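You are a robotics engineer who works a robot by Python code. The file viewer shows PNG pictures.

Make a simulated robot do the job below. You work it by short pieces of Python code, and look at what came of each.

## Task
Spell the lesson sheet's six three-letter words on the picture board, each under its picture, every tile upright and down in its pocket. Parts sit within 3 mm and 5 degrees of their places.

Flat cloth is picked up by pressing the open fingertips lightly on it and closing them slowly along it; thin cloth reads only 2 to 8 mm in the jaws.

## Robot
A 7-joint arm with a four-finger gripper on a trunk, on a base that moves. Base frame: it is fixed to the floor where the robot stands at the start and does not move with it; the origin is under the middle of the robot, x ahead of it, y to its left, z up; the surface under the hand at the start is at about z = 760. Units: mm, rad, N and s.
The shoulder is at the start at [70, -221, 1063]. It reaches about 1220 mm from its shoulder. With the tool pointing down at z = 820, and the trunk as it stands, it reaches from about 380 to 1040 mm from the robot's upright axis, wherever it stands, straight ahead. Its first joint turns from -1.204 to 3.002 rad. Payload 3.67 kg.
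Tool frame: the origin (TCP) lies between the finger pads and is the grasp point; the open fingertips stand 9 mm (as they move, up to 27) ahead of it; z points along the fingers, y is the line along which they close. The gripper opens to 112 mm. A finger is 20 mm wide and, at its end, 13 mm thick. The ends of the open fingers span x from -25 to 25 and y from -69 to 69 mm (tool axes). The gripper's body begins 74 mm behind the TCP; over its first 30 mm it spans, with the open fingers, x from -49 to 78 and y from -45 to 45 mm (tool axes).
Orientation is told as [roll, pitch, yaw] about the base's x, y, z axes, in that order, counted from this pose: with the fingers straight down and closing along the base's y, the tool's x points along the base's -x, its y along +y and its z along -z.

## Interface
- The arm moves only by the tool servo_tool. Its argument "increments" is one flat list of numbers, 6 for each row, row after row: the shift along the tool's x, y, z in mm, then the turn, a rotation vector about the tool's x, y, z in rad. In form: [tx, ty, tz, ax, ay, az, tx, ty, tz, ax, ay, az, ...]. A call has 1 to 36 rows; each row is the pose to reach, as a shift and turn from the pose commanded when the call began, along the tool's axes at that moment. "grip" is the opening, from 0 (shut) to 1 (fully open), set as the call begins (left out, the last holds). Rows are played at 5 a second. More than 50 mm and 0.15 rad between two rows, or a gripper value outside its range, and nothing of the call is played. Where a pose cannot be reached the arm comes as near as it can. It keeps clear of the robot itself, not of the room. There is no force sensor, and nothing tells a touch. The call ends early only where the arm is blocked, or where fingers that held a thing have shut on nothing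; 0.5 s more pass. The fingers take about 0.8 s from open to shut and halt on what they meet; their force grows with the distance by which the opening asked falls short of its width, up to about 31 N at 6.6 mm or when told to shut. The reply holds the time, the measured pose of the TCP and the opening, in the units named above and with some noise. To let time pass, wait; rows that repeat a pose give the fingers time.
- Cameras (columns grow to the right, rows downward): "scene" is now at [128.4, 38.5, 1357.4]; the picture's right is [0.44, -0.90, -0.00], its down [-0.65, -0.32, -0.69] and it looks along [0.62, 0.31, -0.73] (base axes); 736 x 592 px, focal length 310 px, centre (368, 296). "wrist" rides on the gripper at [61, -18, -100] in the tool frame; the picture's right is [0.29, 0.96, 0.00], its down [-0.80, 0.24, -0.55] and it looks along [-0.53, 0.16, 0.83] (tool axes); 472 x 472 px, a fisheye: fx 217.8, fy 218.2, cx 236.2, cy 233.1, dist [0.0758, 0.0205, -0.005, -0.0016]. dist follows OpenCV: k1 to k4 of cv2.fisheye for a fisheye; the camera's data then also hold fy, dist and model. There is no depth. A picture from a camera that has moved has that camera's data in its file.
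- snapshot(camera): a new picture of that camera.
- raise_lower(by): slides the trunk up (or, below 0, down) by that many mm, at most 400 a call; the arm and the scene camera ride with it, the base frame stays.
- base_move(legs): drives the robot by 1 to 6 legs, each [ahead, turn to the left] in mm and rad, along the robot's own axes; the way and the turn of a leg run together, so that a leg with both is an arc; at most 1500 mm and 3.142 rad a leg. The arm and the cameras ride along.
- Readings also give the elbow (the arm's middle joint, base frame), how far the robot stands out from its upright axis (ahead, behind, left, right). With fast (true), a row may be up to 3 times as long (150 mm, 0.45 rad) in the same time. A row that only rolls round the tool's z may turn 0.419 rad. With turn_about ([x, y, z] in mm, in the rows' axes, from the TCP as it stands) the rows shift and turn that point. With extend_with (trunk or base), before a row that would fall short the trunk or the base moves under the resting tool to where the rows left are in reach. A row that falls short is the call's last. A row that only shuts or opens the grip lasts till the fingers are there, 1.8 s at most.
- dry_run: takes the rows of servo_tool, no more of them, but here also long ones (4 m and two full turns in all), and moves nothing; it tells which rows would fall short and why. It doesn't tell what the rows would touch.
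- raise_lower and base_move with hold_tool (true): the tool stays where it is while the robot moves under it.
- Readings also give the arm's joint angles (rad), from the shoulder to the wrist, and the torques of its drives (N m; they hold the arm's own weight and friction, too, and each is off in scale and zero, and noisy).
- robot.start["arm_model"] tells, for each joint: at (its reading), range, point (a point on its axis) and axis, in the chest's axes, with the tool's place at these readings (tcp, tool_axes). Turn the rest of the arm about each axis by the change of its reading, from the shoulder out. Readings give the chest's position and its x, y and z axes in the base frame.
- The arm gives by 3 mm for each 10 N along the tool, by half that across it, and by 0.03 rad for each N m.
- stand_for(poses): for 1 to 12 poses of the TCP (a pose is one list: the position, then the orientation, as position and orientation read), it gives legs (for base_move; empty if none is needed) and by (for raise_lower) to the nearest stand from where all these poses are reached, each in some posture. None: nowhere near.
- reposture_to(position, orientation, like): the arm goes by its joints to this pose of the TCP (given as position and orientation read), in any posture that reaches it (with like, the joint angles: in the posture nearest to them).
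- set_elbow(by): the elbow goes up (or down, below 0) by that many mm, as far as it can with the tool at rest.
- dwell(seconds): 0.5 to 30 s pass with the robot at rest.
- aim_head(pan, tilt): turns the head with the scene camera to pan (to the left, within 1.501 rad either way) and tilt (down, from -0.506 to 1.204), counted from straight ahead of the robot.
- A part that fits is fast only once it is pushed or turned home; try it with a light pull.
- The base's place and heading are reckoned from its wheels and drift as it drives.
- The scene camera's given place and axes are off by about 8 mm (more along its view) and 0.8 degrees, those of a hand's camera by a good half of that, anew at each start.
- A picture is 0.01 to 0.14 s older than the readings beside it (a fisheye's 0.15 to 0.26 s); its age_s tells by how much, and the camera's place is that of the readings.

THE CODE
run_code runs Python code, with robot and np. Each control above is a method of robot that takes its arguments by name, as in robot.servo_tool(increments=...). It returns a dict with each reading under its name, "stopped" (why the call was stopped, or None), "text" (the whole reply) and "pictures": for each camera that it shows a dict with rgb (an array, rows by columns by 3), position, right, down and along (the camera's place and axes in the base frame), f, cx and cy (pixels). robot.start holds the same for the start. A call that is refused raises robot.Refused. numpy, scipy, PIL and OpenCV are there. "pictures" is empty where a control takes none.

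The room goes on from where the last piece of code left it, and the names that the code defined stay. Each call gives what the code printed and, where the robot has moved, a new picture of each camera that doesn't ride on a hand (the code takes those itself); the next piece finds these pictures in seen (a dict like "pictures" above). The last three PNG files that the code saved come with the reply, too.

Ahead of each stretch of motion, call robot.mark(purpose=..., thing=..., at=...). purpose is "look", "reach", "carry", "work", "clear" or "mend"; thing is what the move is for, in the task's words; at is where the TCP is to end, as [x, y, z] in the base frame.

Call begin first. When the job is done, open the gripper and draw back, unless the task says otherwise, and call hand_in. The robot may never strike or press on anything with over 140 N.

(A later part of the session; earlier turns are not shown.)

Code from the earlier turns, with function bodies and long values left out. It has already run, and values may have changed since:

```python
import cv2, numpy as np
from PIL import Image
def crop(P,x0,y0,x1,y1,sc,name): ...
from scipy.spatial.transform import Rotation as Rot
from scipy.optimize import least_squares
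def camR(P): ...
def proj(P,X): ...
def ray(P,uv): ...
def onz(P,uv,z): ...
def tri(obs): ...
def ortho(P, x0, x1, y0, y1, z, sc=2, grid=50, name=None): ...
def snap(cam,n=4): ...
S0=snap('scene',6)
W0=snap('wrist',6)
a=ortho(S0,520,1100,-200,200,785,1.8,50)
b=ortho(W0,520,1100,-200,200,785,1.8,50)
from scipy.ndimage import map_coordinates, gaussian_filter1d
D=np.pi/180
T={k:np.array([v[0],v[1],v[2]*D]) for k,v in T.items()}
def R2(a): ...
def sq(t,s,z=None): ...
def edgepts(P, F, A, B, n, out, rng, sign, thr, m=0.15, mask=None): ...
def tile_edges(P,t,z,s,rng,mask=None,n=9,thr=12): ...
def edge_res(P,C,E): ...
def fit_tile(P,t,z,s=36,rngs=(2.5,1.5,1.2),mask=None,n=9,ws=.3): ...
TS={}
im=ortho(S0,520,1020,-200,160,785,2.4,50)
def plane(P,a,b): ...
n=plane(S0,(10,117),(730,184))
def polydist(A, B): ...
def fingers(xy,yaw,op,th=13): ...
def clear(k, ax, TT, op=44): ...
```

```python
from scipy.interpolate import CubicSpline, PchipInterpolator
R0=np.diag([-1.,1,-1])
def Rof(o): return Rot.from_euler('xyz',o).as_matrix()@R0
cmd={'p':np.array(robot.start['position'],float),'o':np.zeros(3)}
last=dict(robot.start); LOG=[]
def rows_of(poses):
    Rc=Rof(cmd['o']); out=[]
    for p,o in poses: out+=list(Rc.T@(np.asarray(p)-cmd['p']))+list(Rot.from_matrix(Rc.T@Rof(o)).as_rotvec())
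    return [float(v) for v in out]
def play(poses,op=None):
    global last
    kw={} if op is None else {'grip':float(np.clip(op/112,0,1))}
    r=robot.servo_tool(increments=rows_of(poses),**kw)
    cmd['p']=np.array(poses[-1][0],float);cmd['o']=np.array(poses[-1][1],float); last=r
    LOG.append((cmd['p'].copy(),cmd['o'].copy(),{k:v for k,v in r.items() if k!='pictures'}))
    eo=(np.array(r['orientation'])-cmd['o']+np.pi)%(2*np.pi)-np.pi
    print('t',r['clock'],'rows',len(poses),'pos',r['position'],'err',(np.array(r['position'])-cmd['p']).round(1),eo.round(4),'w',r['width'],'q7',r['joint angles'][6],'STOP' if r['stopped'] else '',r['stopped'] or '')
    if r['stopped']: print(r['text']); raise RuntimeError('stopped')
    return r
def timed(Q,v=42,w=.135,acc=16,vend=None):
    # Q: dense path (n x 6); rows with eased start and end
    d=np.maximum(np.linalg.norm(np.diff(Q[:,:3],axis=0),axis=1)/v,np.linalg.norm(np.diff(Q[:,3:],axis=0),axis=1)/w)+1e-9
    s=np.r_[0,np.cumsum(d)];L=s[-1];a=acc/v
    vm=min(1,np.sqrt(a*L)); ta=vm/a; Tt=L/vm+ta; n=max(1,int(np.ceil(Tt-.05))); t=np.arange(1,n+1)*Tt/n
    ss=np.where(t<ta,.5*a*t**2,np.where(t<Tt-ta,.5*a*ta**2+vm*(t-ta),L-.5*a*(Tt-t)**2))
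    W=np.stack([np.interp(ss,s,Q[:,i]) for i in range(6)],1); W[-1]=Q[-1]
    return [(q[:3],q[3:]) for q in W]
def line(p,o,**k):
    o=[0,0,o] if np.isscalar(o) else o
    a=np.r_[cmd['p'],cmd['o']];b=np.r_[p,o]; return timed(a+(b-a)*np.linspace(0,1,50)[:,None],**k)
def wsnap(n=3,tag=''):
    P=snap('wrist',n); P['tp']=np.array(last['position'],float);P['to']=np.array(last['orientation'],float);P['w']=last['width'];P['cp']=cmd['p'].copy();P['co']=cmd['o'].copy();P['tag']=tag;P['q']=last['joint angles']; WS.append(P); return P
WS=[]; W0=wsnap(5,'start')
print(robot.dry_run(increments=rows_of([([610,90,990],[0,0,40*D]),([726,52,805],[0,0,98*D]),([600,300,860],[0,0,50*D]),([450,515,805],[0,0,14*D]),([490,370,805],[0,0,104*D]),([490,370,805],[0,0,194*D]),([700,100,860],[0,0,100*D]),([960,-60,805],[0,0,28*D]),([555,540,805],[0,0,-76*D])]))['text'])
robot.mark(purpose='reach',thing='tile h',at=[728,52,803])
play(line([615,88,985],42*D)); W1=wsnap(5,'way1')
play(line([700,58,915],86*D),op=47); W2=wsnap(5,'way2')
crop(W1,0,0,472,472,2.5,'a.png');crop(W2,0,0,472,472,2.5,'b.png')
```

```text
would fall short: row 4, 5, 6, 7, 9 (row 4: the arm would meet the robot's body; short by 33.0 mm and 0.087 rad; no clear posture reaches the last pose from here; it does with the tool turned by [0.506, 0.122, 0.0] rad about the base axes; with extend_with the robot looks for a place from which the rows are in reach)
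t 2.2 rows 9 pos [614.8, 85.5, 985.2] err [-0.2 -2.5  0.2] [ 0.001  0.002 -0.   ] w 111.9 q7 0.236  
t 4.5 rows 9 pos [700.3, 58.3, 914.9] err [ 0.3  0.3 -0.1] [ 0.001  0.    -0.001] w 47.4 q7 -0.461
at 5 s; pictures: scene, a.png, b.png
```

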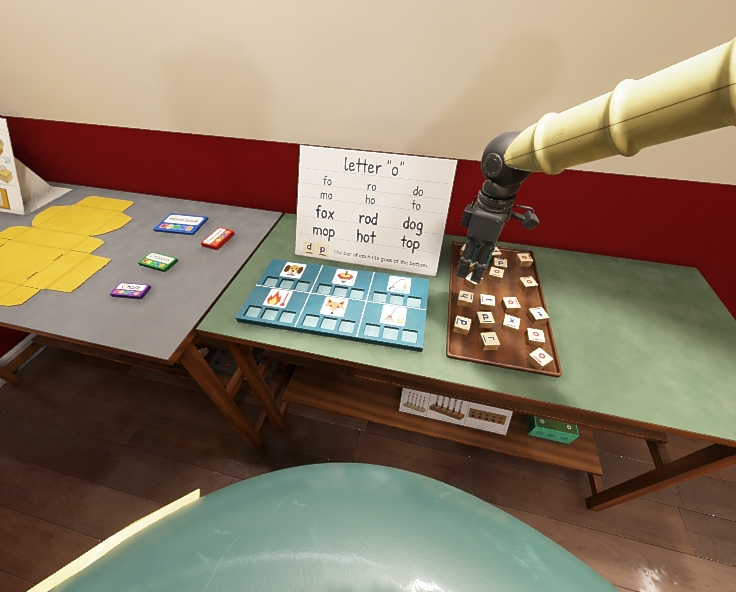

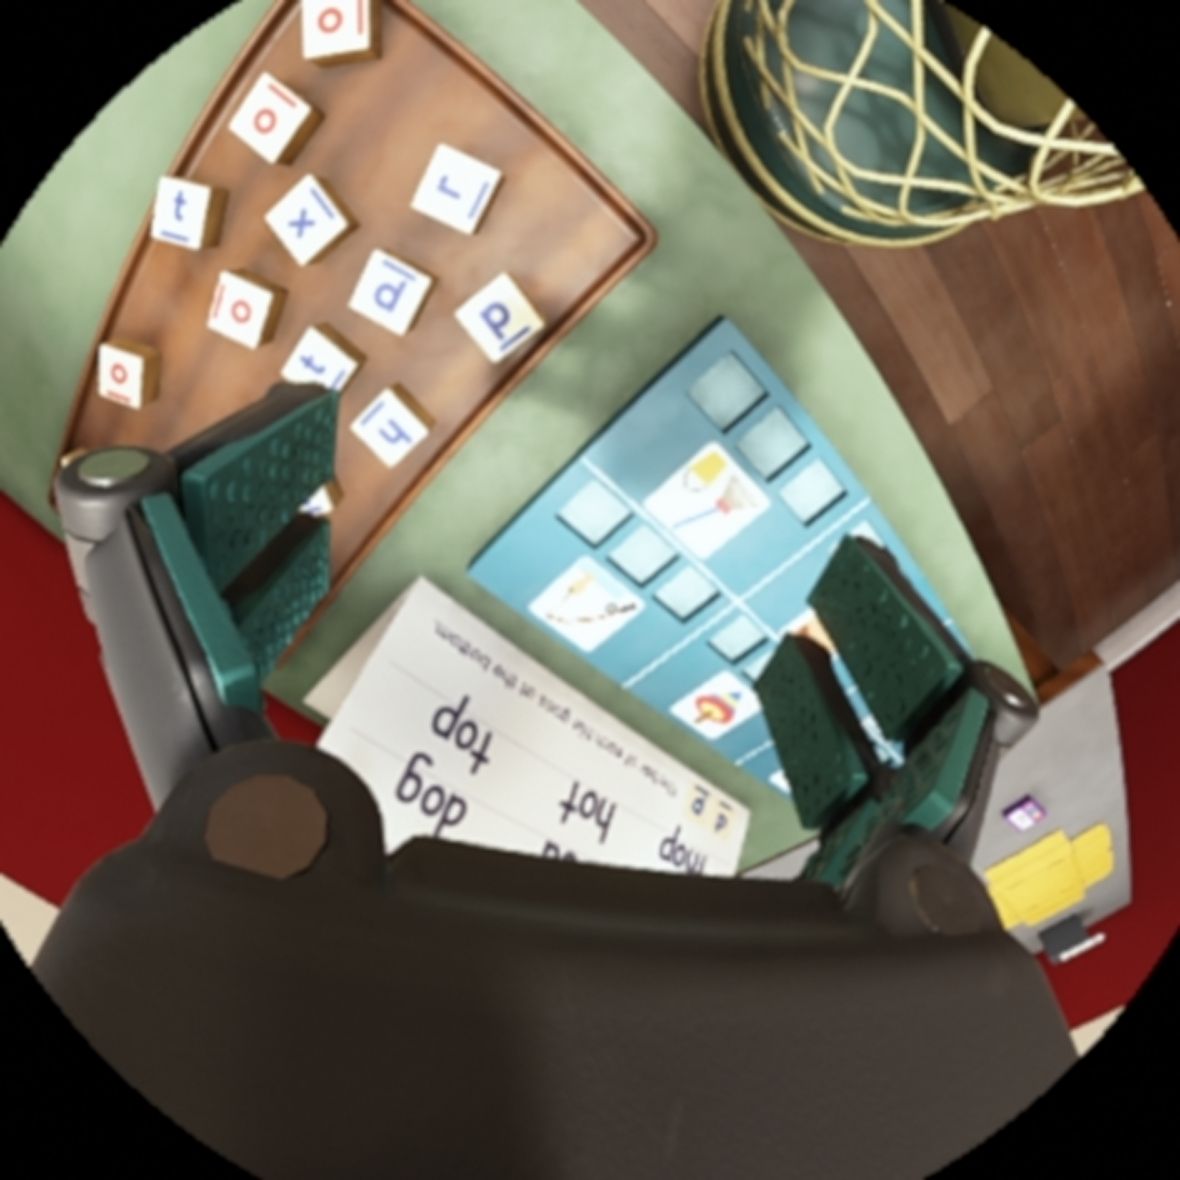

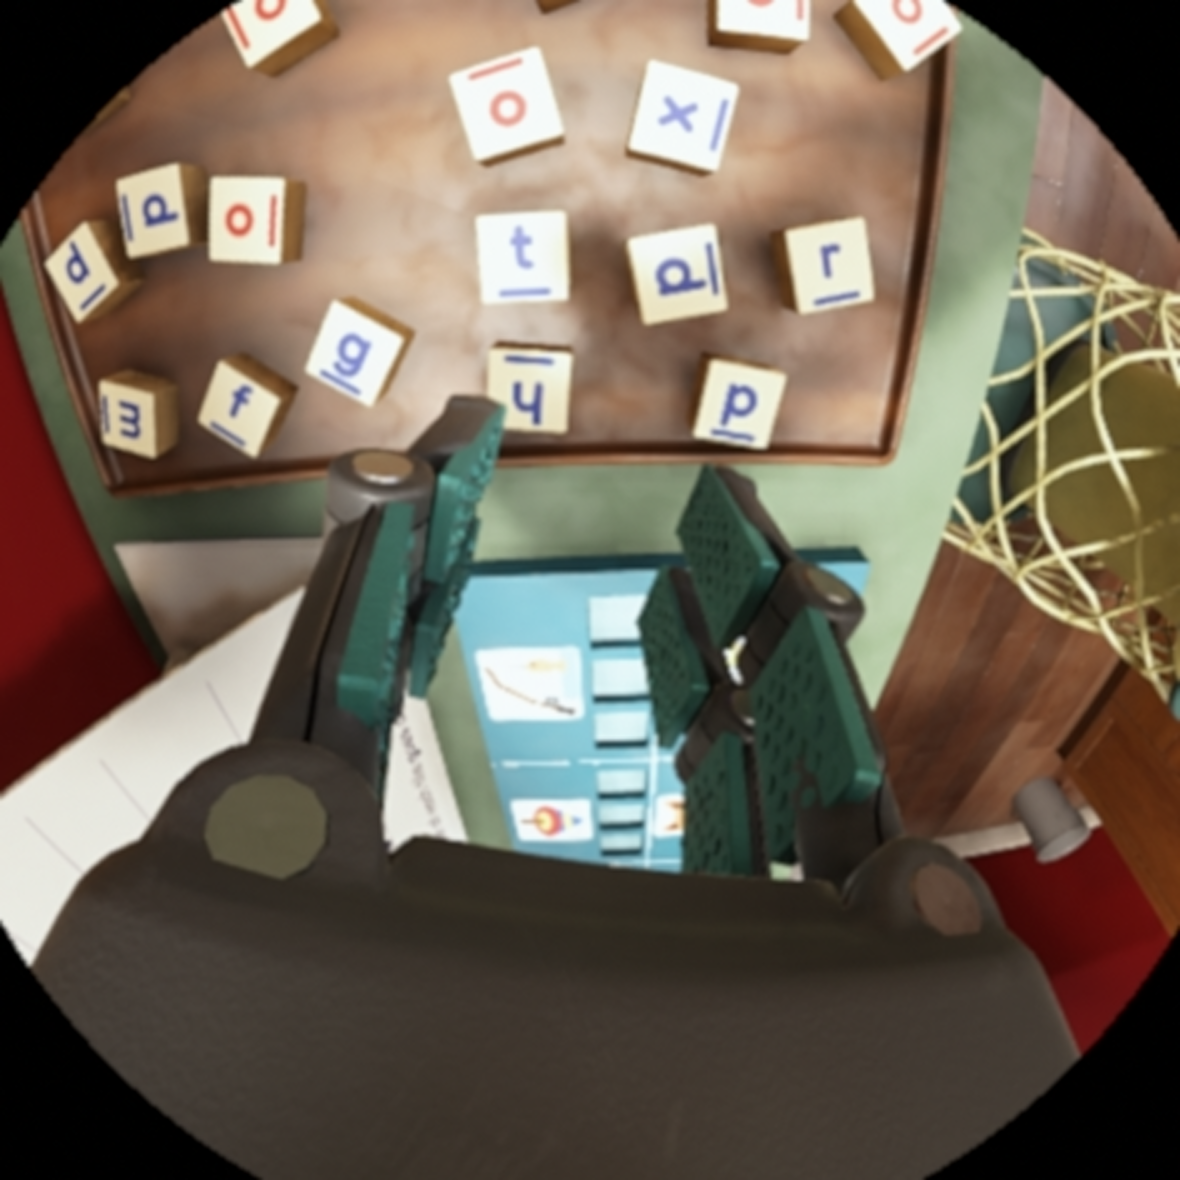

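```python
S1=snap('scene',4)
def patch(P,t,z,half=30,sc=3):
    g=(np.arange(2*half*sc)+.5)/sc-half; U,V=np.meshgrid(-g,-g,indexing='ij')
    XY=np.stack([U,V],-1)@R2(t[2]).T+t[:2]; uv=proj(P,np.dstack([XY,np.full_like(U,z)])).astype(np.float32)
    return cv2.remap(np.ascontiguousarray(P['rgb']),uv[...,0],uv[...,1],cv2.INTER_CUBIC)
ims=[]
for k,t in TS.items():
    im=patch(W1 if k in('o1','o2','t2','o5','o6') else W2,t+[2,-6,0],785,33); cv2.putText(im,k,(3,16),0,.6,(0,255,0),2); ims.append(im)
Image.fromarray(np.vstack([np.hstack(ims[i:i+6]) for i in(0,6,12)])).save('a.png')
poses=[[450,512,802,0,0,14*D],[555,538,802,0,0,104*D],[450,512,860,0,0,14*D],[490,368,802,0,0,-166*D],[552,138,802,0,0,104*D],[958,-62,802,0,0,28*D],[947,24,802,0,0,34*D],[926,94,802,0,0,88*D],[926,94,870,0,0,88*D],[620,-137,802,0,0,58*D]]
print(robot.stand_for(poses=poses)['text'])
print(last['text'])
```

```text
legs: [[0.0, -1.571], [-75.0, 0.0], [0.0, 2.094]]
by: -100.0
clock: 4.5
position: [700.3, 58.3, 914.9]
orientation: [0.001, 0.0, 1.5]
width: 47.4
joint angles: [2.309, 0.161, 0.771, 1.763, -0.808, -0.962, -0.461]
joint torques: [40.55, 6.98, 12.2, -10.61, -0.28, 0.38, 0.09]
elbow: [470.9, -279.5, 1391.3]
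joints allow a turn about the tool's z of: [2.443, -2.793]
trunk travel left (down, up): [-511.0, 329.0]
robot x, y, heading: [3.4, -1.2, -0.0]
stands out: [764.0, 280.0, 300.0, 362.0]
chest position: [1.0, -0.5, 1062.0]
chest axes: [[1.0, 0.0, 0.0], [0.0, 1.0, 0.0002], [0.0, -0.0002, 1.0]]
head pan, tilt: [0.459, 0.812]
at 5 s; pictures: scene, a.png
```

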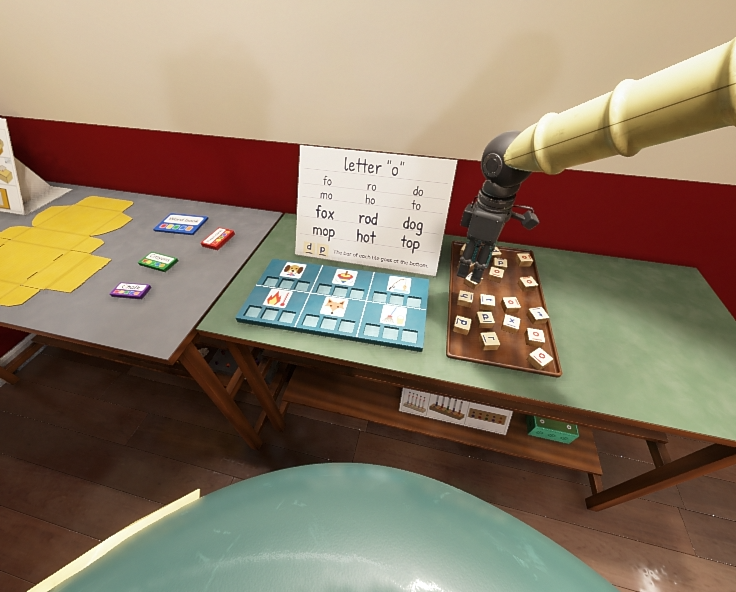

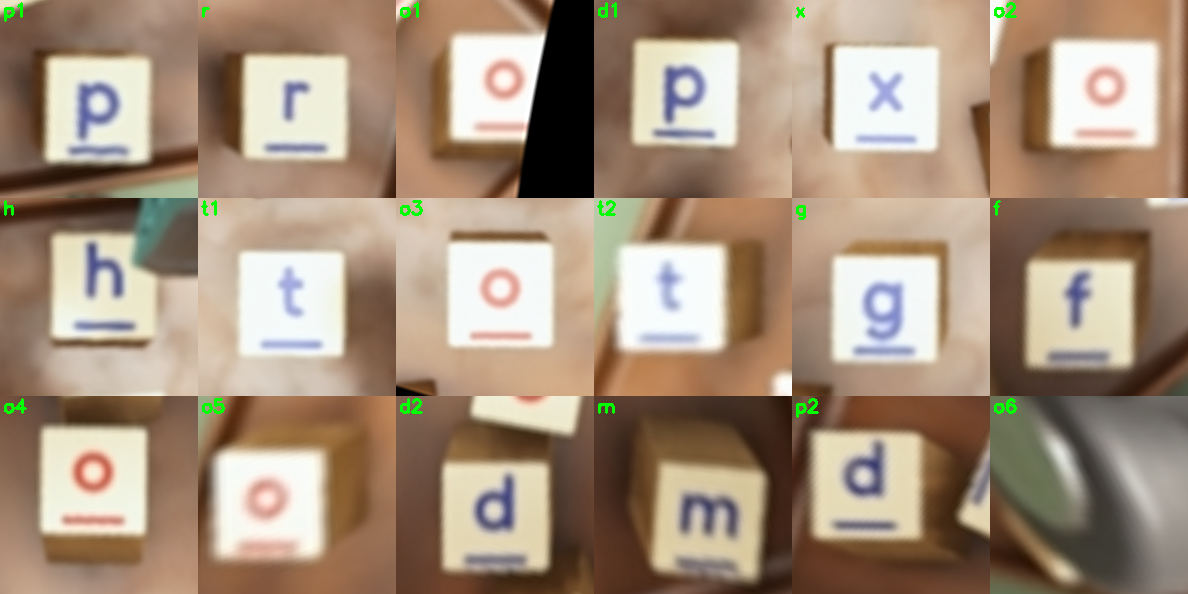

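```python
TS['p2'],TS['d1']=TS['d1'],TS['p2']; TS['m'][2]=172*D
def virt(ps,h,a,dz):
    c=np.array([3.4,-1.2]); n=c+a*np.array([np.cos(h/2),np.sin(h/2)])
    return [(np.r_[R2(-h)@(np.array(p[:2])-n)+c,p[2]-dz],[0,0,p[3]*D-h]) for p in ps]
A=[[726,52,850,98],[450,512,860,14],[450,512,802,14],[450,512,802,104],[555,538,802,104],[555,538,860,14],[555,538,802,-76],[460,470,802,-76],[680,100,860,0],[958,-62,870,28],[958,-62,802,28],[947,24,802,34],[926,94,802,88],[926,94,870,88],[620,-137,802,58],[552,138,802,104],[490,368,802,194]]
for h,a,dz in [(20,0,0),(30,0,0),(40,0,0),(20,0,-100),(30,0,-100),(40,0,-100),(25,60,0),(35,60,0),(25,60,-100),(35,60,-100)]:
    print(h,a,dz,robot.dry_run(increments=rows_of(virt(A,h*D,a,dz)))['text'][:200])
```

```text
20 0 0 would fall short: row 7, 8 (row 7: joint 7 at its end (1 is at the shoulder); short by 3.0 mm and 0.192 rad; another posture of the arm reaches the last pose; with extend_with the robot looks for a pl
30 0 0 would fall short: row 7, 8 (row 7: joint 7 at its end (1 is at the shoulder); short by 2.0 mm and 0.105 rad; another posture of the arm reaches the last pose; with extend_with the robot looks for a pl
40 0 0 every row is in reach
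20 0 -100 would fall short: row 7, 8 (row 7: joint 7 at its end (1 is at the shoulder); short by 3.0 mm and 0.192 rad; another posture of the arm reaches the last pose; with extend_with the robot looks for a pl
30 0 -100 would fall short: row 7, 8 (row 7: joint 7 at its end (1 is at the shoulder); short by 1.0 mm and 0.122 rad; another posture of the arm reaches the last pose; with extend_with the robot looks for a pl
40 0 -100 every row is in reach
25 60 0 every row is in reach
35 60 0 would fall short: row 16, 17 (row 16: joint 4 at its end (1 is at the shoulder); short by 284.0 mm and 0.803 rad; another posture of the arm reaches the last pose; with extend_with the robot looks for
25 60 -100 every row is in reach
35 60 -100 would fall short: row 16 (row 16: joint 4 at its end (1 is at the shoulder); short by 272.0 mm and 0.768 rad; another posture of the arm reaches the last pose; with extend_with the robot looks for a p
at 5 s; pictures: scene
```

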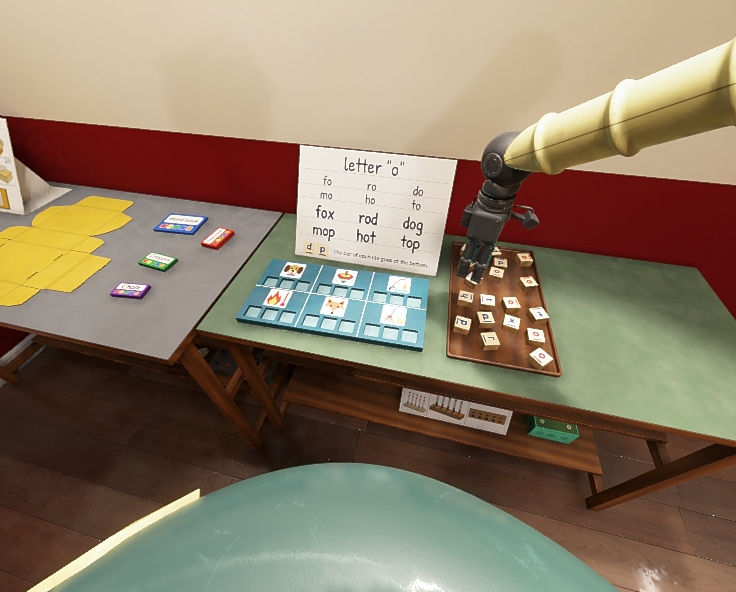

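```python
for P in WS:
    Rt=Rof(P['to']); print((Rt.T@(P['position']-P['tp'])).round(2),(camR(P)@Rt).round(4).tolist())
tm=np.mean([Rof(P['to']).T@(P['position']-P['tp']) for P in WS],0)
Rm=Rot.from_matrix([camR(P)@Rof(P['to']) for P in WS]).mean().as_matrix()
def mk(polys):
    m=np.zeros((472,472),np.uint8)
    for p in polys: cv2.fillPoly(m,[np.round(np.array(p)/2.5).astype(np.int32)],1)
    m=cv2.dilate(m,np.ones((3,3),np.uint8)); yy,xx=np.mgrid[:472,:472]; m[np.hypot(xx-236,yy-233)>268]=1
    return m>0
body=[(0,1000),(60,900),(150,810),(200,745),(320,740),(385,800),(420,835),(840,875),(900,835),(975,855),(1180,1100),(1180,1180),(0,1180)]
M112=mk([body,[(342,390),(280,380),(170,450),(70,450),(55,490),(80,620),(155,810),(280,750),(265,690),(332,590)],[(850,532),(805,598),(800,630),(783,633),(752,685),(805,880),(980,860),(1005,750),(1042,710),(1000,660),(965,655),(890,550)]])
M47=mk([body,[(508,403),(450,392),(405,452),(330,455),(320,540),(245,745),(390,850),(405,705),(430,695),(475,570),(502,450)],[(708,460),(675,530),(678,565),(658,570),(635,620),(652,740),(682,790),(682,880),(905,850),(870,710),(845,640),(868,600),(825,560),(790,555),(755,480)]])
def maskof(P): return P['mask'] if 'mask' in P else (M112 if P['w']>100 else M47)
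def toolpose(P):
    Rt=Rot.from_matrix(camR(P).T@Rm).as_matrix(); return P['position']-Rt@tm,Rt
def camfrom(P,pt,Rt,he):
    Q=dict(P); Rc=Rot.from_rotvec(he[3:6]).as_matrix()@Rm@Rt.T
    Q['position']=pt+Rt@(tm+he[:3]); Q['right'],Q['down'],Q['along']=Rc
    if len(he)>6: Q['f']=P['f']*(1+he[6]);Q['fy']=P['fy']*(1+he[6]);Q['cx']=P['cx']+he[7];Q['cy']=P['cy']+he[8]
    return Q
def wcam(P,he,dv=np.zeros(6)):
    pt,Rt=toolpose(P); return camfrom(P,pt+dv[:3],Rot.from_rotvec(dv[3:]).as_matrix()@Rt,he)
def tcam(P,he): return camfrom(P,np.zeros(3),np.eye(3),he)
def scam(P,se):
    Q=dict(P); Q['position']=P['position']+se[:3]; Q['right'],Q['down'],Q['along']=Rot.from_rotvec(se[3:6]).as_matrix()@camR(P); return Q
def find_tile(P,t,z,R=12,mask=None,s=35.5):
    sc=2;half=int(R+26); im=patch(P,t,z,half,sc)[...,2].astype(np.float32)
    n=int(22*2*sc); g=np.abs((np.arange(n)+.5)/sc-22); d=np.maximum(*np.meshgrid(g,g))
    K=((d<s/2)&(d>s/2-3))/((d<s/2)&(d>s/2-3)).sum()-((d>s/2)&(d<s/2+3))/((d>s/2)&(d<s/2+3)).sum()
    c=cv2.matchTemplate(im,K.astype(np.float32),cv2.TM_CCORR); i,j=np.unravel_index(c.argmax(),c.shape); m=(c.shape[0]-1)/2
    return np.r_[t[:2]+R2(t[2])@(np.array([m-i,m-j])/sc),t[2]],c.max()
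vis={0:['p1','h','g','f','m','o4','d2','d1','o1'],1:['p1','r','p2','x','o2','t2','o3','h','o5'],2:['p1','r','p2','x','o3','t1','h','g','f','m','o4','d2','d1']}
OBS=[]
for i,ks in vis.items():
    P=WS[i]
    for k in ks:
        t,c=find_tile(P,TS[k]+[2,-8,0],785); p,cn,r=fit_tile(P,t,785,35.5,mask=maskof(P))
        print(i,k,(p[:2]-TS[k][:2]).round(1),round((p[2]-TS[k][2])/D,1),p[3].round(1),cn,round(r,2))
        OBS.append((i,k,tile_edges(P,p[:3],785,p[3],1.2,maskof(P))))
FC=[((25,-56,9),(10+755/6,130+160/6)),((5,-56,9),(10+738/6,130+372/6)),((-5,-56,9),(10+730/6,130+472/6)),((-25,-56,9),(10+727/6,130+640/6)),
((25,56,9),(280+348/6,190+141/6)),((5,56,9),(280+257/6,190+298/6)),((-5,56,9),(280+208/6,190+376/6)),((-25,56,9),(280+124/6,190+508/6))]
FX=np.array([a for a,b in FC],float);FU=np.array([b for a,b in FC])-.5
Q=tcam(W0,np.zeros(6)); print(onz(Q,FU,9).round(1))
```

```text
[  60.78  -18.86 -100.6 ] [[0.2888, 0.9574, -0.0013], [-0.7965, 0.2395, -0.5552], [-0.5312, 0.1614, 0.8317]]
[ 59.14 -19.63 -99.9 ] [[0.2889, 0.9574, -0.0014], [-0.7952, 0.2392, -0.5571], [-0.5331, 0.162, 0.8304]]
[ 61.95 -19.73 -99.92] [[0.288, 0.9576, -0.0014], [-0.7974, 0.239, -0.5541], [-0.5303, 0.1607, 0.8325]]
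0 p1 [  1.2 -11.2] -1.7 35.6 [9 9 9 9] 0.11
0 h [  2.1 -11.9] -1.3 36.5 [9 9 9 9] 0.09
0 g [  3.  -12.7] -0.6 36.3 [9 9 9 9] 0.1
0 f [  3.4 -12.7] -0.5 36.9 [9 9 9 9] 0.08
0 m [  4.9 -12.4] 0.9 36.5 [9 9 9 9] 0.08
0 o4 [  4.  -13.9] 0.7 36.3 [9 9 9 9] 0.11
0 d2 [  5.1 -14.5] -0.2 36.4 [9 9 9 9] 0.12
0 d1 [  5.3 -14.4] -1.6 37.2 [9 9 9 9] 0.13
0 o1 [  0.6 -14.8] 0.2 36.4 [9 9 9 5] 0.22
1 p1 [ 4.9 -7.7] -0.9 35.1 [9 9 9 9] 0.08
1 r [ 3.9 -8.5] -0.6 35.0 [9 9 9 9] 0.05
1 p2 [ 5.7 -8.3] -1.2 35.2 [9 9 9 9] 0.05
1 x [ 5.5 -9.7] -0.8 35.5 [9 9 9 9] 0.07
1 o2 [  4.8 -10.5] -0.7 35.4 [9 9 9 9] 0.08
1 t2 [  6.2 -11.5] -0.5 35.6 [9 9 9 9] 0.11
1 o3 [  6.8 -10.1] -0.1 35.7 [9 9 9 9] 0.15
1 h [ 6.5 -8.1] -0.9 35.5 [9 9 9 9] 0.07
1 o5 [ 10.1 -11.8] 0.1 36.5 [9 9 9 9] 0.11
2 p1 [ 2.  -2.2] -0.8 34.8 [9 9 9 9] 0.16
2 r [ 1.2 -3.2] -0.6 34.6 [9 9 9 9] 0.09
2 p2 [ 2.6 -2.8] -1.4 34.7 [9 9 9 9] 0.08
2 x [ 2.  -4.2] -0.6 34.6 [9 9 9 9] 0.12
2 o3 [ 3.3 -4.4] -0.2 35.0 [9 9 9 9] 0.09
2 t1 [ 3.1 -3.4] -0.2 34.8 [9 9 9 9] 0.14
2 h [ 3.2 -2.3] -0.5 34.7 [7 5 9 9] 0.15
2 g [ 5.2 -2.9] -0.4 35.2 [9 9 9 9] 0.12
2 f [ 7.2 -1.9] -0.3 35.7 [9 9 9 9] 0.13
2 m [11.  -1.1] 0.8 36.1 [9 9 9 9] 0.18
2 o4 [ 6.6 -4.1] -0.6 35.4 [9 9 9 9] 0.18
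2 d2 [ 9.1 -4.3] 0.3 35.8 [9 9 9 9] 0.19
2 d1 [10.4 -4.1] 0.0 35.9 [9 9 9 9] 0.14
[[ 22.  -62.8   9. ]
 [  1.1 -62.8   9. ]
 [-10.1 -63.1   9. ]
 [-31.1 -62.9   9. ]
 [ 22.2  55.9   9. ]
 [  2.3  56.    9. ]
 [ -8.8  55.8   9. ]
 [-29.7  55.8   9. ]]
at 5 s; pictures: none, as the robot has not moved
```

```python
tm=np.array([61,-18,-100.])
for P in WS:
    pt,Rt=toolpose(P); print('cam-cmd',(pt-P['cp']).round(1),Rot.from_matrix(Rt@Rof(P['co']).T).as_rotvec().round(4),'read-cmd',(P['tp']-P['cp']).round(1),(P['to']-P['co']).round(4))
names=list(TS)
SOBS=[(k,tile_edges(S0,TS[k],785,35.5,1.2)) for k in names if k!='m']
def unpack(x):
    return dict(he=x[:6],se=x[6:12],z=x[12],s=x[13],bw=x[14],bs=x[15],fz=x[16],dv=x[17:35].reshape(3,6),T={k:x[35+3*i:38+3*i] for i,k in enumerate(names)})
def resid(x,wf):
    u=unpack(x); C=[wcam(P,u['he'],u['dv'][i]) for i,P in enumerate(WS[:3])]; Sc=scam(S0,u['se']); r=[]
    for i,k,E in OBS: r.append((edge_res(C[i],sq(u['T'][k],u['s'],u['z']),E)-u['bw'])/.3)
    for k,E in SOBS: r.append((edge_res(Sc,sq(u['T'][k],u['s'],u['z']),E)-u['bs'])/.4)
    r+=[u['he']/[3,3,3,.006,.006,.006],u['se']/[6,6,6,.01,.01,.01],(u['dv']/[.5,.5,.5,.0015,.0015,.0015]).ravel(),[u['bw']/.3,u['bs']/.3,u['fz']/1]]
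    r.append(((proj(tcam(W0,u['he']),FX+[0,0,u['fz']])-FU)*wf).ravel())
    return np.concatenate(r)
x0=np.r_[np.zeros(12),785,35.5,0,0,0,np.zeros(18),np.concatenate([TS[k]+[2,-5,0] for k in names])]
for wf in (0,1):
    o=least_squares(resid,x0,args=(wf,),loss='soft_l1',x_scale='jac'); u=unpack(o.x); sd=np.sqrt(np.diag(np.linalg.inv(o.jac.T@o.jac)))
    print(wf,'rms',np.sqrt(np.mean(o.fun**2)).round(2),{k:np.round(v,4) for k,v in u.items() if k!='T'},'sd',sd[:6].round(4),sd[12:14].round(2))
    print(onz(tcam(W0,u['he']),FU,9).round(1)[:,:2].tolist())
```

```text
cam-cmd [ 0.2 -0.9  0.6] [-0.0021  0.0013 -0.0008] read-cmd [0. 0. 0.] [-0.002  0.001 -0.001]
cam-cmd [ 2.4 -2.3  0.2] [0.0011 0.0011 0.0003] read-cmd [-0.2 -2.5  0.2] [ 0.001  0.002 -0.   ]
cam-cmd [ 2.  -0.9 -0.3] [-0.0016  0.0007 -0.0016] read-cmd [ 0.3  0.3 -0.1] [ 0.001  0.    -0.001]
0 rms 0.42 {'he': array([-0.6559,  1.7169, -0.0314,  0.0026, -0.0126, -0.006 ]), 'se': array([ 1.8017, -0.3864, -0.3736, -0.0019, -0.0038, -0.0034]), 'z': np.float64(790.0724), 's': np.float64(33.0891), 'bw': np.float64(0.4932), 'bs': np.float64(0.3792), 'fz': np.float64(0.0), 'dv': array([[ 1.9560e-01, -3.2960e-01, -2.7900e-02,  0.0000e+00, -8.0000e-04,
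         1.0000e-03],
       [-1.0849e+00,  5.6640e-01,  3.5500e-01, -3.0000e-04,  1.1000e-03,
        -1.0000e-04],
       [ 3.0430e-01, -9.8800e-02, -3.0280e-01,  1.0000e-04,  0.0000e+00,
        -9.0000e-04]])} sd [1.3530e+00 1.3698e+00 2.7116e+00 1.5000e-03 3.6000e-03 5.1000e-03] [3.27 0.2 ]
[[22.1, -57.8], [1.3, -57.7], [-9.7, -58.0], [-30.6, -57.8], [22.0, 61.2], [1.8, 61.3], [-9.3, 61.2], [-30.4, 61.2]]
1 rms 0.43 {'he': array([-2.2560e-01,  1.0850e+00,  5.8395e+00,  2.8000e-03, -1.2700e-02,
       -6.0000e-03]), 'se': array([ 8.1150e-01, -9.9310e-01, -5.4688e+00, -1.8000e-03, -3.7000e-03,
       -3.4000e-03]), 'z': np.float64(783.4862), 's': np.float64(33.175), 'bw': np.float64(0.4923), 'bs': np.float64(0.3787), 'fz': np.float64(-0.4384), 'dv': array([[ 3.3950e-01, -1.6470e-01,  5.4200e-02,  1.0000e-04, -1.1000e-03,
         1.2000e-03],
       [-1.0712e+00,  6.9970e-01,  3.9370e-01, -3.0000e-04,  1.1000e-03,
         0.0000e+00],
       [ 1.7670e-01, -2.7880e-01, -4.5150e-01,  0.0000e+00, -0.0000e+00,
        -8.0000e-04]])} sd [0.3639 0.3834 1.2113 0.0015 0.002  0.0026] [1.54 0.13]
[[24.5, -56.2], [4.9, -56.1], [-5.6, -56.4], [-25.3, -56.2], [24.4, 56.4], [5.4, 56.6], [-5.1, 56.4], [-25.1, 56.4]]
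at 5 s; pictures: none, as the robot has not moved
```

```python
HE=u['he'].copy();SE=u['se'].copy();ZT=float(u['z']);TT={k:v.copy() for k,v in u['T'].items()}
C0,C1,C2=[wcam(P,HE,u['dv'][i]) for i,P in enumerate(WS[:3])]
for k,t in TT.items(): print(k,t[:2].round(1),round(t[2]/D,1))
crop(W2,170,140,320,290,7,'a.png')
crop(W2,260,70,400,240,7,'b.png')
ortho(C1,500,760,70,330,776,4,50,'c.png');
```

```text
p1 [636.3  39.2] -85.7
r [618.  -27.4] -60.7
o1 [ 618.2 -134.4] -32.4
d1 [942.5  24.7] -55.9
x [690.1 -63.6] 0.7
o2 [ 673.7 -118.6] 13.8
h [724.8  53.4] 97.1
t1 [736.4   1.4] -76.2
o3 [753.3 -53.6] 117.7
t2 [ 746.  -118.1] -144.9
g [800.5  50.6] -110.7
f [856.7  82.8] -115.3
o4 [851.9   0. ] 1.2
o5 [851.8 -82.9] -145.4
d2 [899.1  -2.3] -168.5
m [922.8  94.6] 172.7
p2 [676.7  -5.6] 25.3
o6 [953.2 -61.4] 117.4
at 5 s; pictures: a.png, b.png, c.png
```

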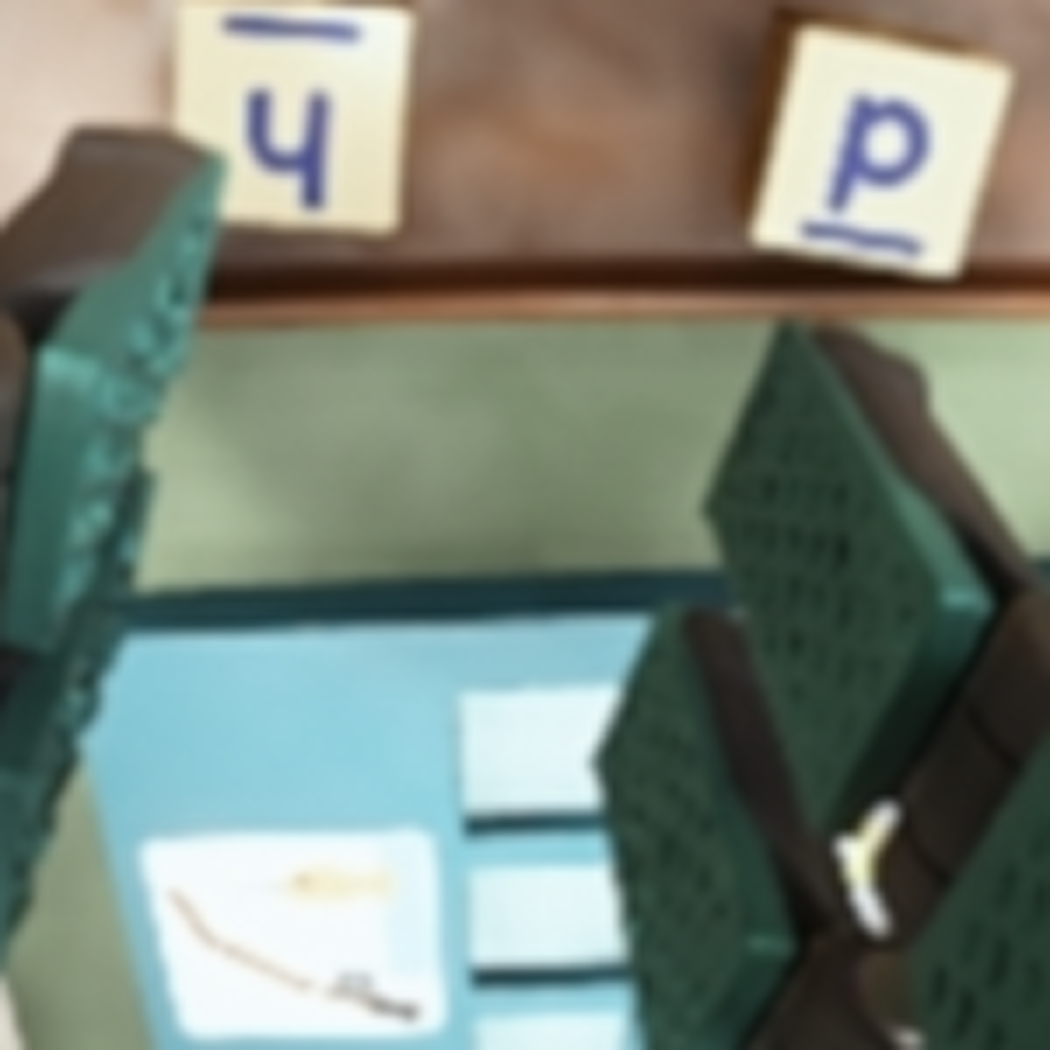

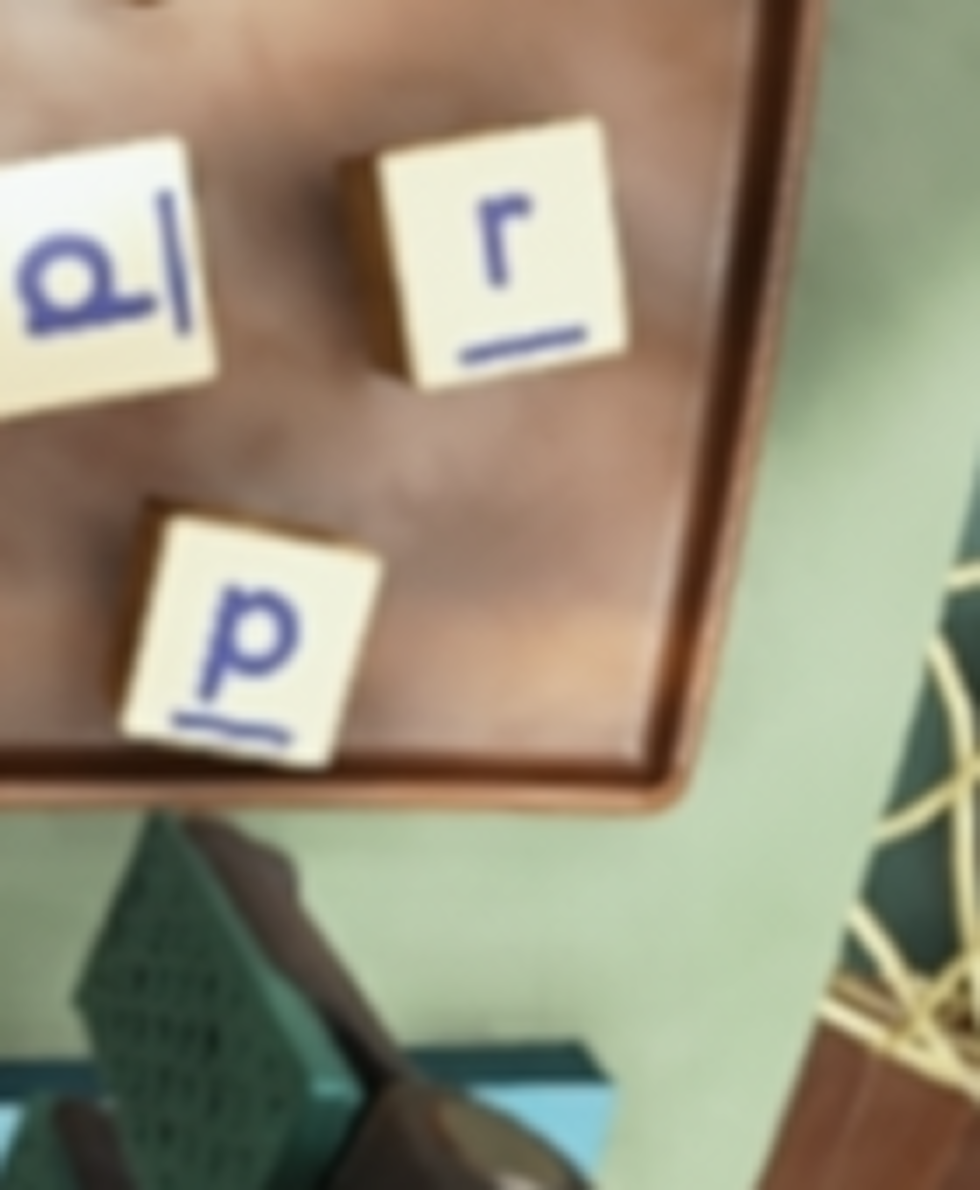

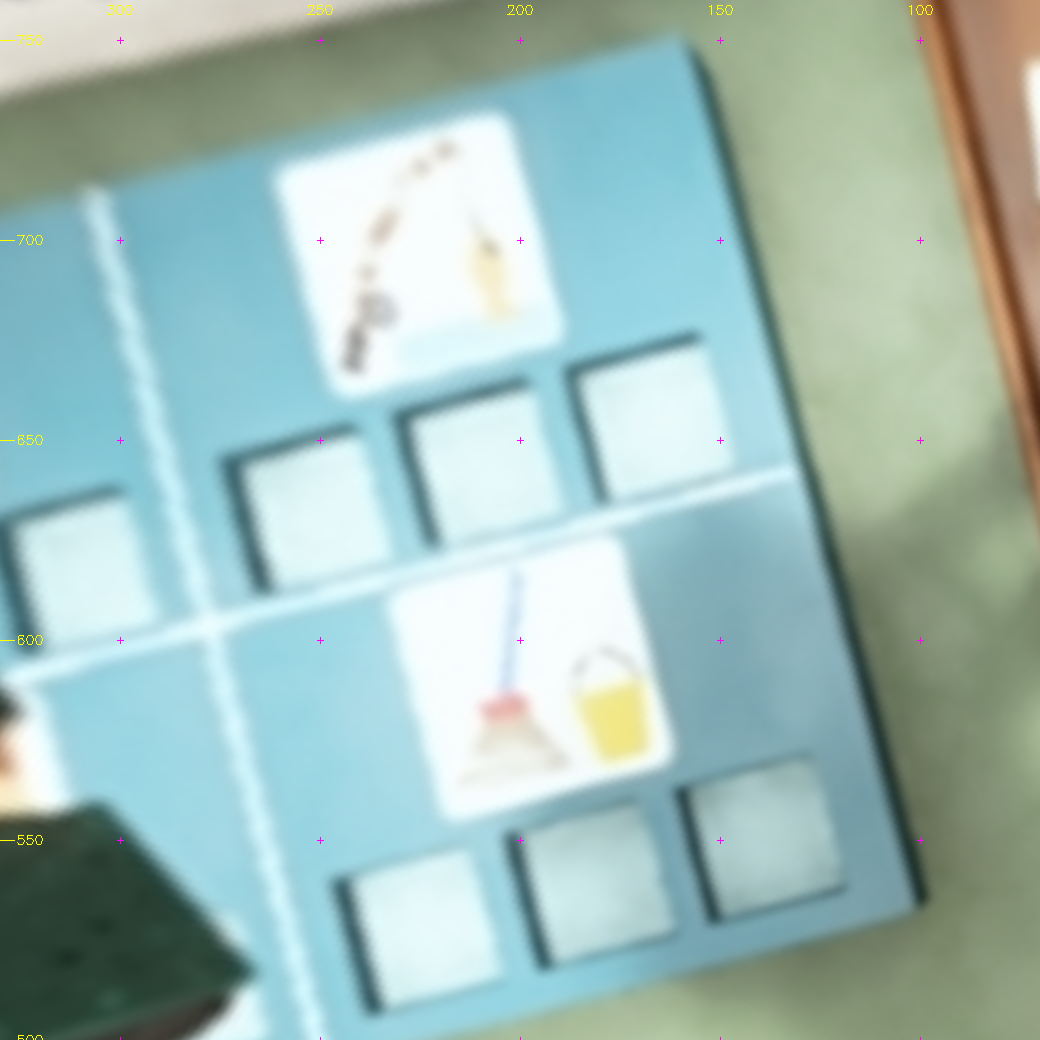

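```python
a=lambda x,y:np.array([170+x/7-.5,140+y/7-.5]); b=lambda x,y:np.array([260+x/7-.5,70+y/7-.5]); q=lambda x,y:np.array([x/2.5-.5,y/2.5-.5])
Q=tcam(W2,HE)
for z in(24,25,26,27): print(z,onz(Q,np.array([a(228,153),a(790,316),a(700,512),a(668,597),a(590,765)]),z).round(1)[:,:2].tolist())
def height(P,top,bot,z):
    X=onz(P,top,z); o=least_squares(lambda h:proj(P,X-[0,0,h[0]])-bot,[10.]); return X.round(1),o.x.round(1),o.fun.round(1)
print('tile',height(C2,b(381,153),b(338,157),ZT),height(C2,q(287,178),q(305,180),ZT),height(C2,q(280,264),q(299,262),ZT),height(C2,q(398,337),q(415,330),ZT),height(C2,q(156,386),q(175,380),ZT),height(C2,q(157,458),q(178,445),ZT))
print('rim',tri([(C2,b(668,795)),(C1,q(650,238)),(C0,q(438,346))]))
print('board',tri([(C2,b(615,1081)),(C1,q(725,318)),(C0,q(518,349))]),height(C2,b(615,1081),b(583,1040),775))
# board model: B=[x,y,yaw,z,size,pitch,cell,row,depth]; pockets (row 0 = far, word 0 = left, slot 0 = left)
def pocket(B,r,w,s): return np.r_[B[:2]+R2(B[2])@[(0.5-r)*B[7],(1-w)*B[6]+(1-s)*B[5]],B[2]]
B=np.array([0,0,14*D,775.5,35.5,44,150,108,8.]); B[:2]=np.array([654,167.])-pocket(B,0,2,2)[:2]
PK=[(r,w,s) for r in(0,1) for w in range(3) for s in range(3)]
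def showboard(P,B,x0,x1,y0,y1,sc,name=None,extra=()):
    im=ortho(P,x0,x1,y0,y1,B[3],sc,0)
    for C in [sq(pocket(B,*k),B[4]) for k in PK]+list(extra):
        cv2.polylines(im,[np.round((np.c_[y1-C[:,1],x1-C[:,0]]*sc-.5)*16).astype(np.int32)],True,(255,0,0),1,cv2.LINE_AA,4)
    if name: Image.fromarray(im).save(name)
    return im
showboard(C1,B,490,690,90,390,4,'a.png');showboard(C0,B,410,690,90,590,2.8,'b.png');showboard(scam(S1,SE),B,410,690,90,590,2.8,'c.png');
```

```text
24 [[25.4, -23.9], [25.4, 23.8], [5.8, 23.3], [-3.4, 23.7], [-23.7, 23.3]]
25 [[25.1, -23.9], [25.1, 24.2], [5.3, 23.6], [-3.9, 24.1], [-24.5, 23.7]]
26 [[24.8, -24.0], [24.8, 24.5], [4.8, 24.0], [-4.5, 24.4], [-25.2, 24.0]]
27 [[24.5, -24.1], [24.5, 24.9], [4.4, 24.3], [-5.0, 24.8], [-25.9, 24.3]]
tile (array([640.8, -34.6, 783.5]), array([19.2]), array([-0. , -0.2])) (array([834.3, -17.3, 783.5]), array([15.7]), array([-0.1,  0.5])) (array([835. ,  16.6, 783.5]), array([17.2]), array([-0., -0.])) (array([781.4,  40.4, 783.5]), array([24.2]), array([-0.3, -0.5])) (array([901.7,  75.7, 783.5]), array([14.4]), array([-0.3, -0.8])) (array([907. , 113.2, 783.5]), array([18.2]), array([-0., -0.]))
rim (array([547.0213218 ,  45.17374848, 769.39126014]), [array([-0. , -0.5]), array([ 0.8, -0.1]), array([-0. ,  0.4])])
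board (array([533.04991997, 100.72486834, 775.57016506]), [array([-0.3,  0.2]), array([ 0.1, -0.1]), array([-0.2, -0.1])]) (array([532.3, 100.6, 775. ]), array([15.6]), array([-0.1,  0.1]))
at 5 s; pictures: a.png, b.png, c.png
```

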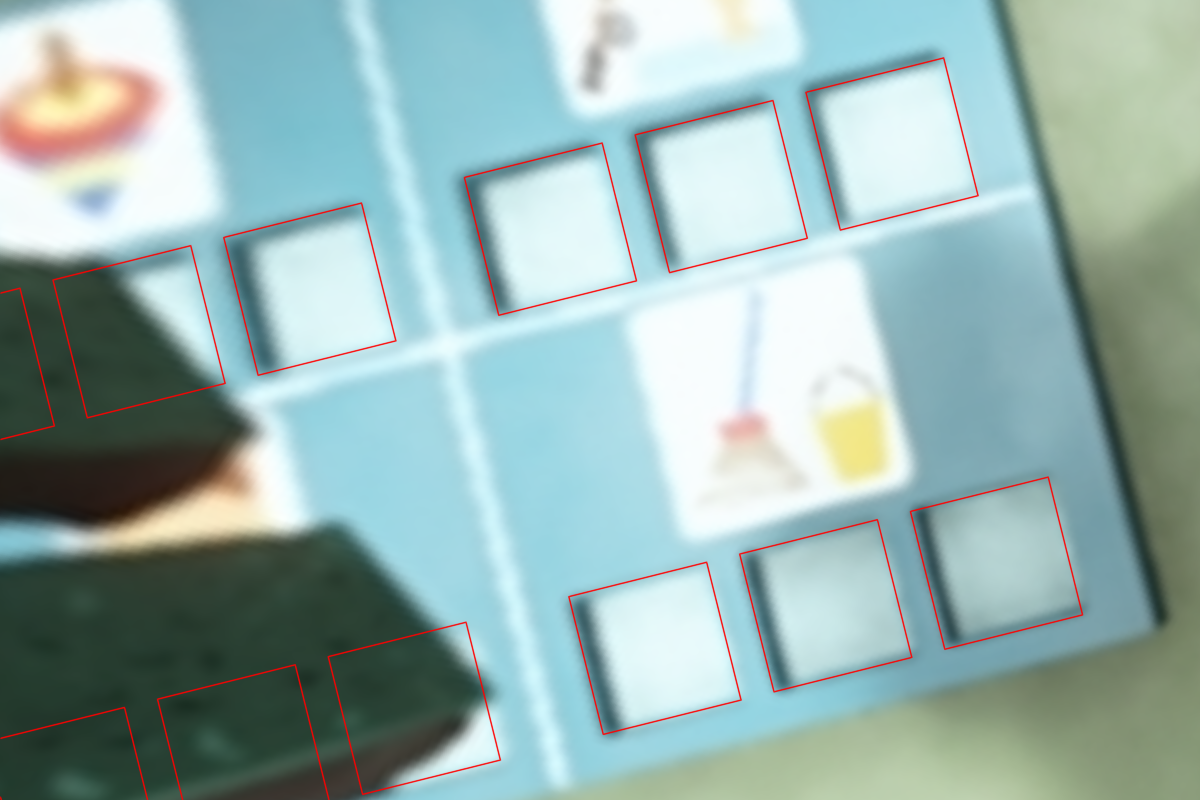

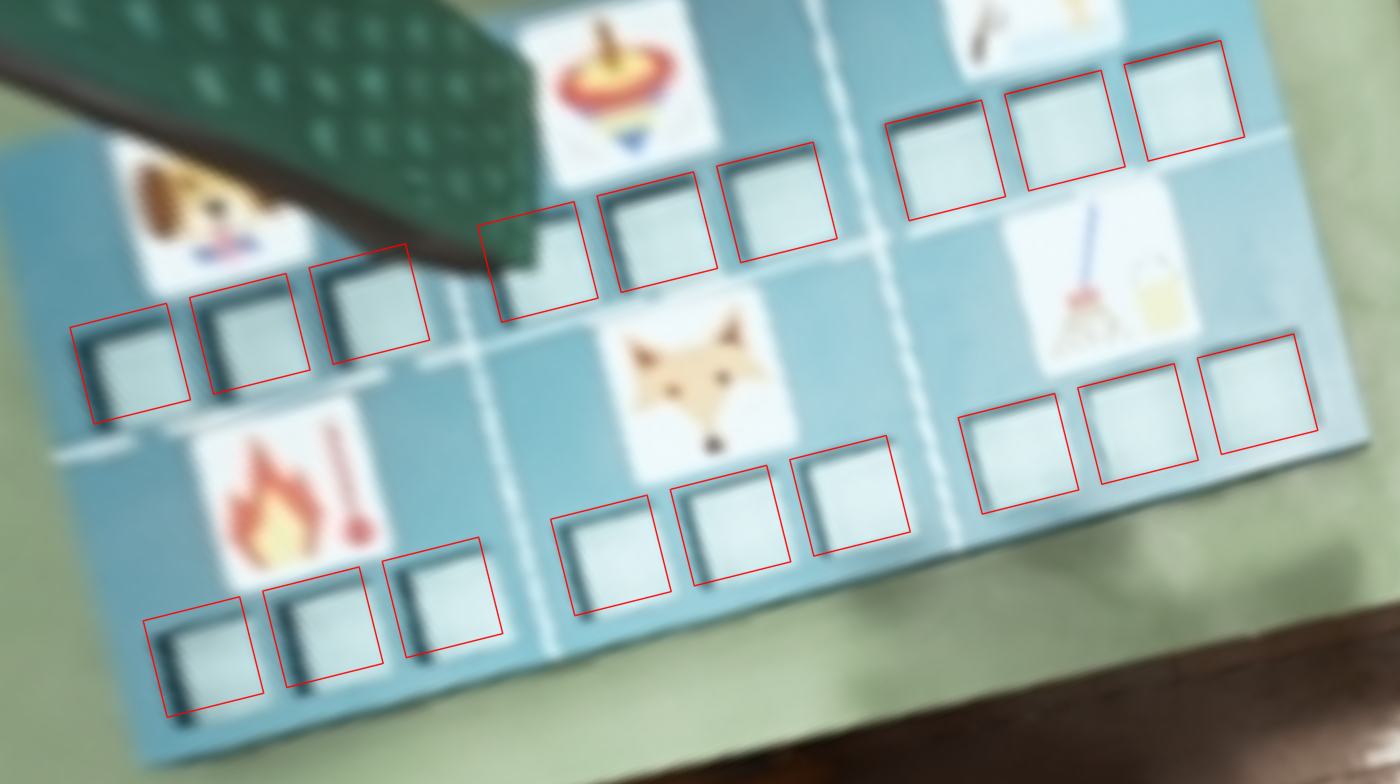

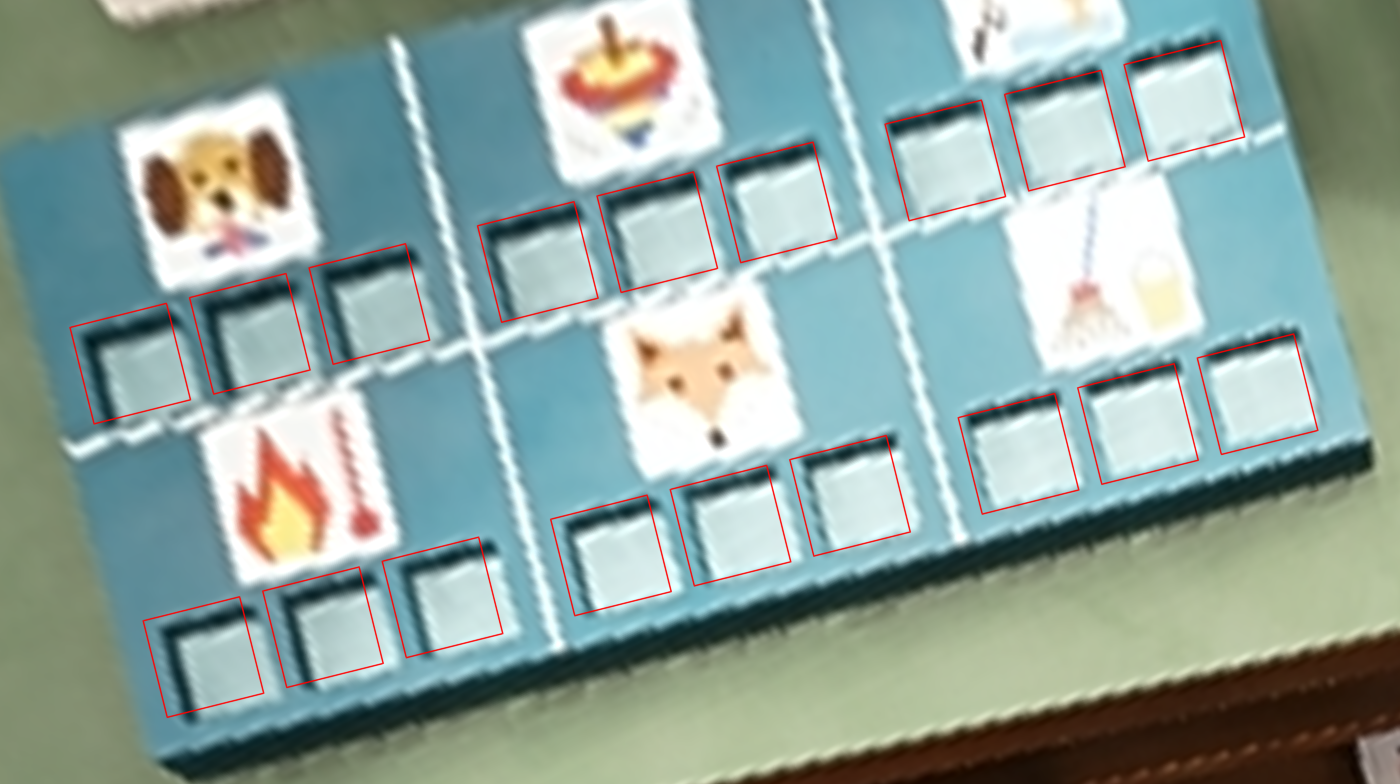

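```python
def bez(pts,n=80):
    pts=np.array(pts,float); t=np.linspace(0,1,n)[:,None,None]; P=np.repeat(pts[None],n,0)
    while P.shape[1]>1: P=P[:,:-1]*(1-t)+P[:,1:]*t
    return P[:,0]
def cur(): return np.r_[cmd['p'],cmd['o']]
t=TT['h']
play(timed(bez([cur(),[t[0],t[1],865,0,0,t[2]],[t[0],t[1],824,0,0,t[2]]])))
W3=wsnap(4,'hover h'); C3=wcam(W3,HE)
pt,Rt=toolpose(W3); print((pt-cmd['p']).round(1))
p,cn,r=fit_tile(C3,t,ZT,34,rngs=(4,2,1.5),mask=M47,n=15); print(p[:2],p[2]/D,p[3],cn,r, 'in tool',Rt.T@(np.r_[p[:2],ZT]-pt))
crop(W3,0,0,472,472,2.5,'a.png')
```

```text
t 5.9 rows 5 pos [724.8, 52.8, 823.9] err [ 0.  -0.6 -0.1] [ 0.004   0.     -0.0041] w 47.4 q7 -0.623  
[ 1.5 -0.9  1.3]
[723.84634845  54.03121634] 97.31534463954912 34.533605524258206 [15 15 15 15] 0.33672255009623275 in tool [-1.94081952  2.06049767 41.82260292]
at 6 s; pictures: scene, a.png
```

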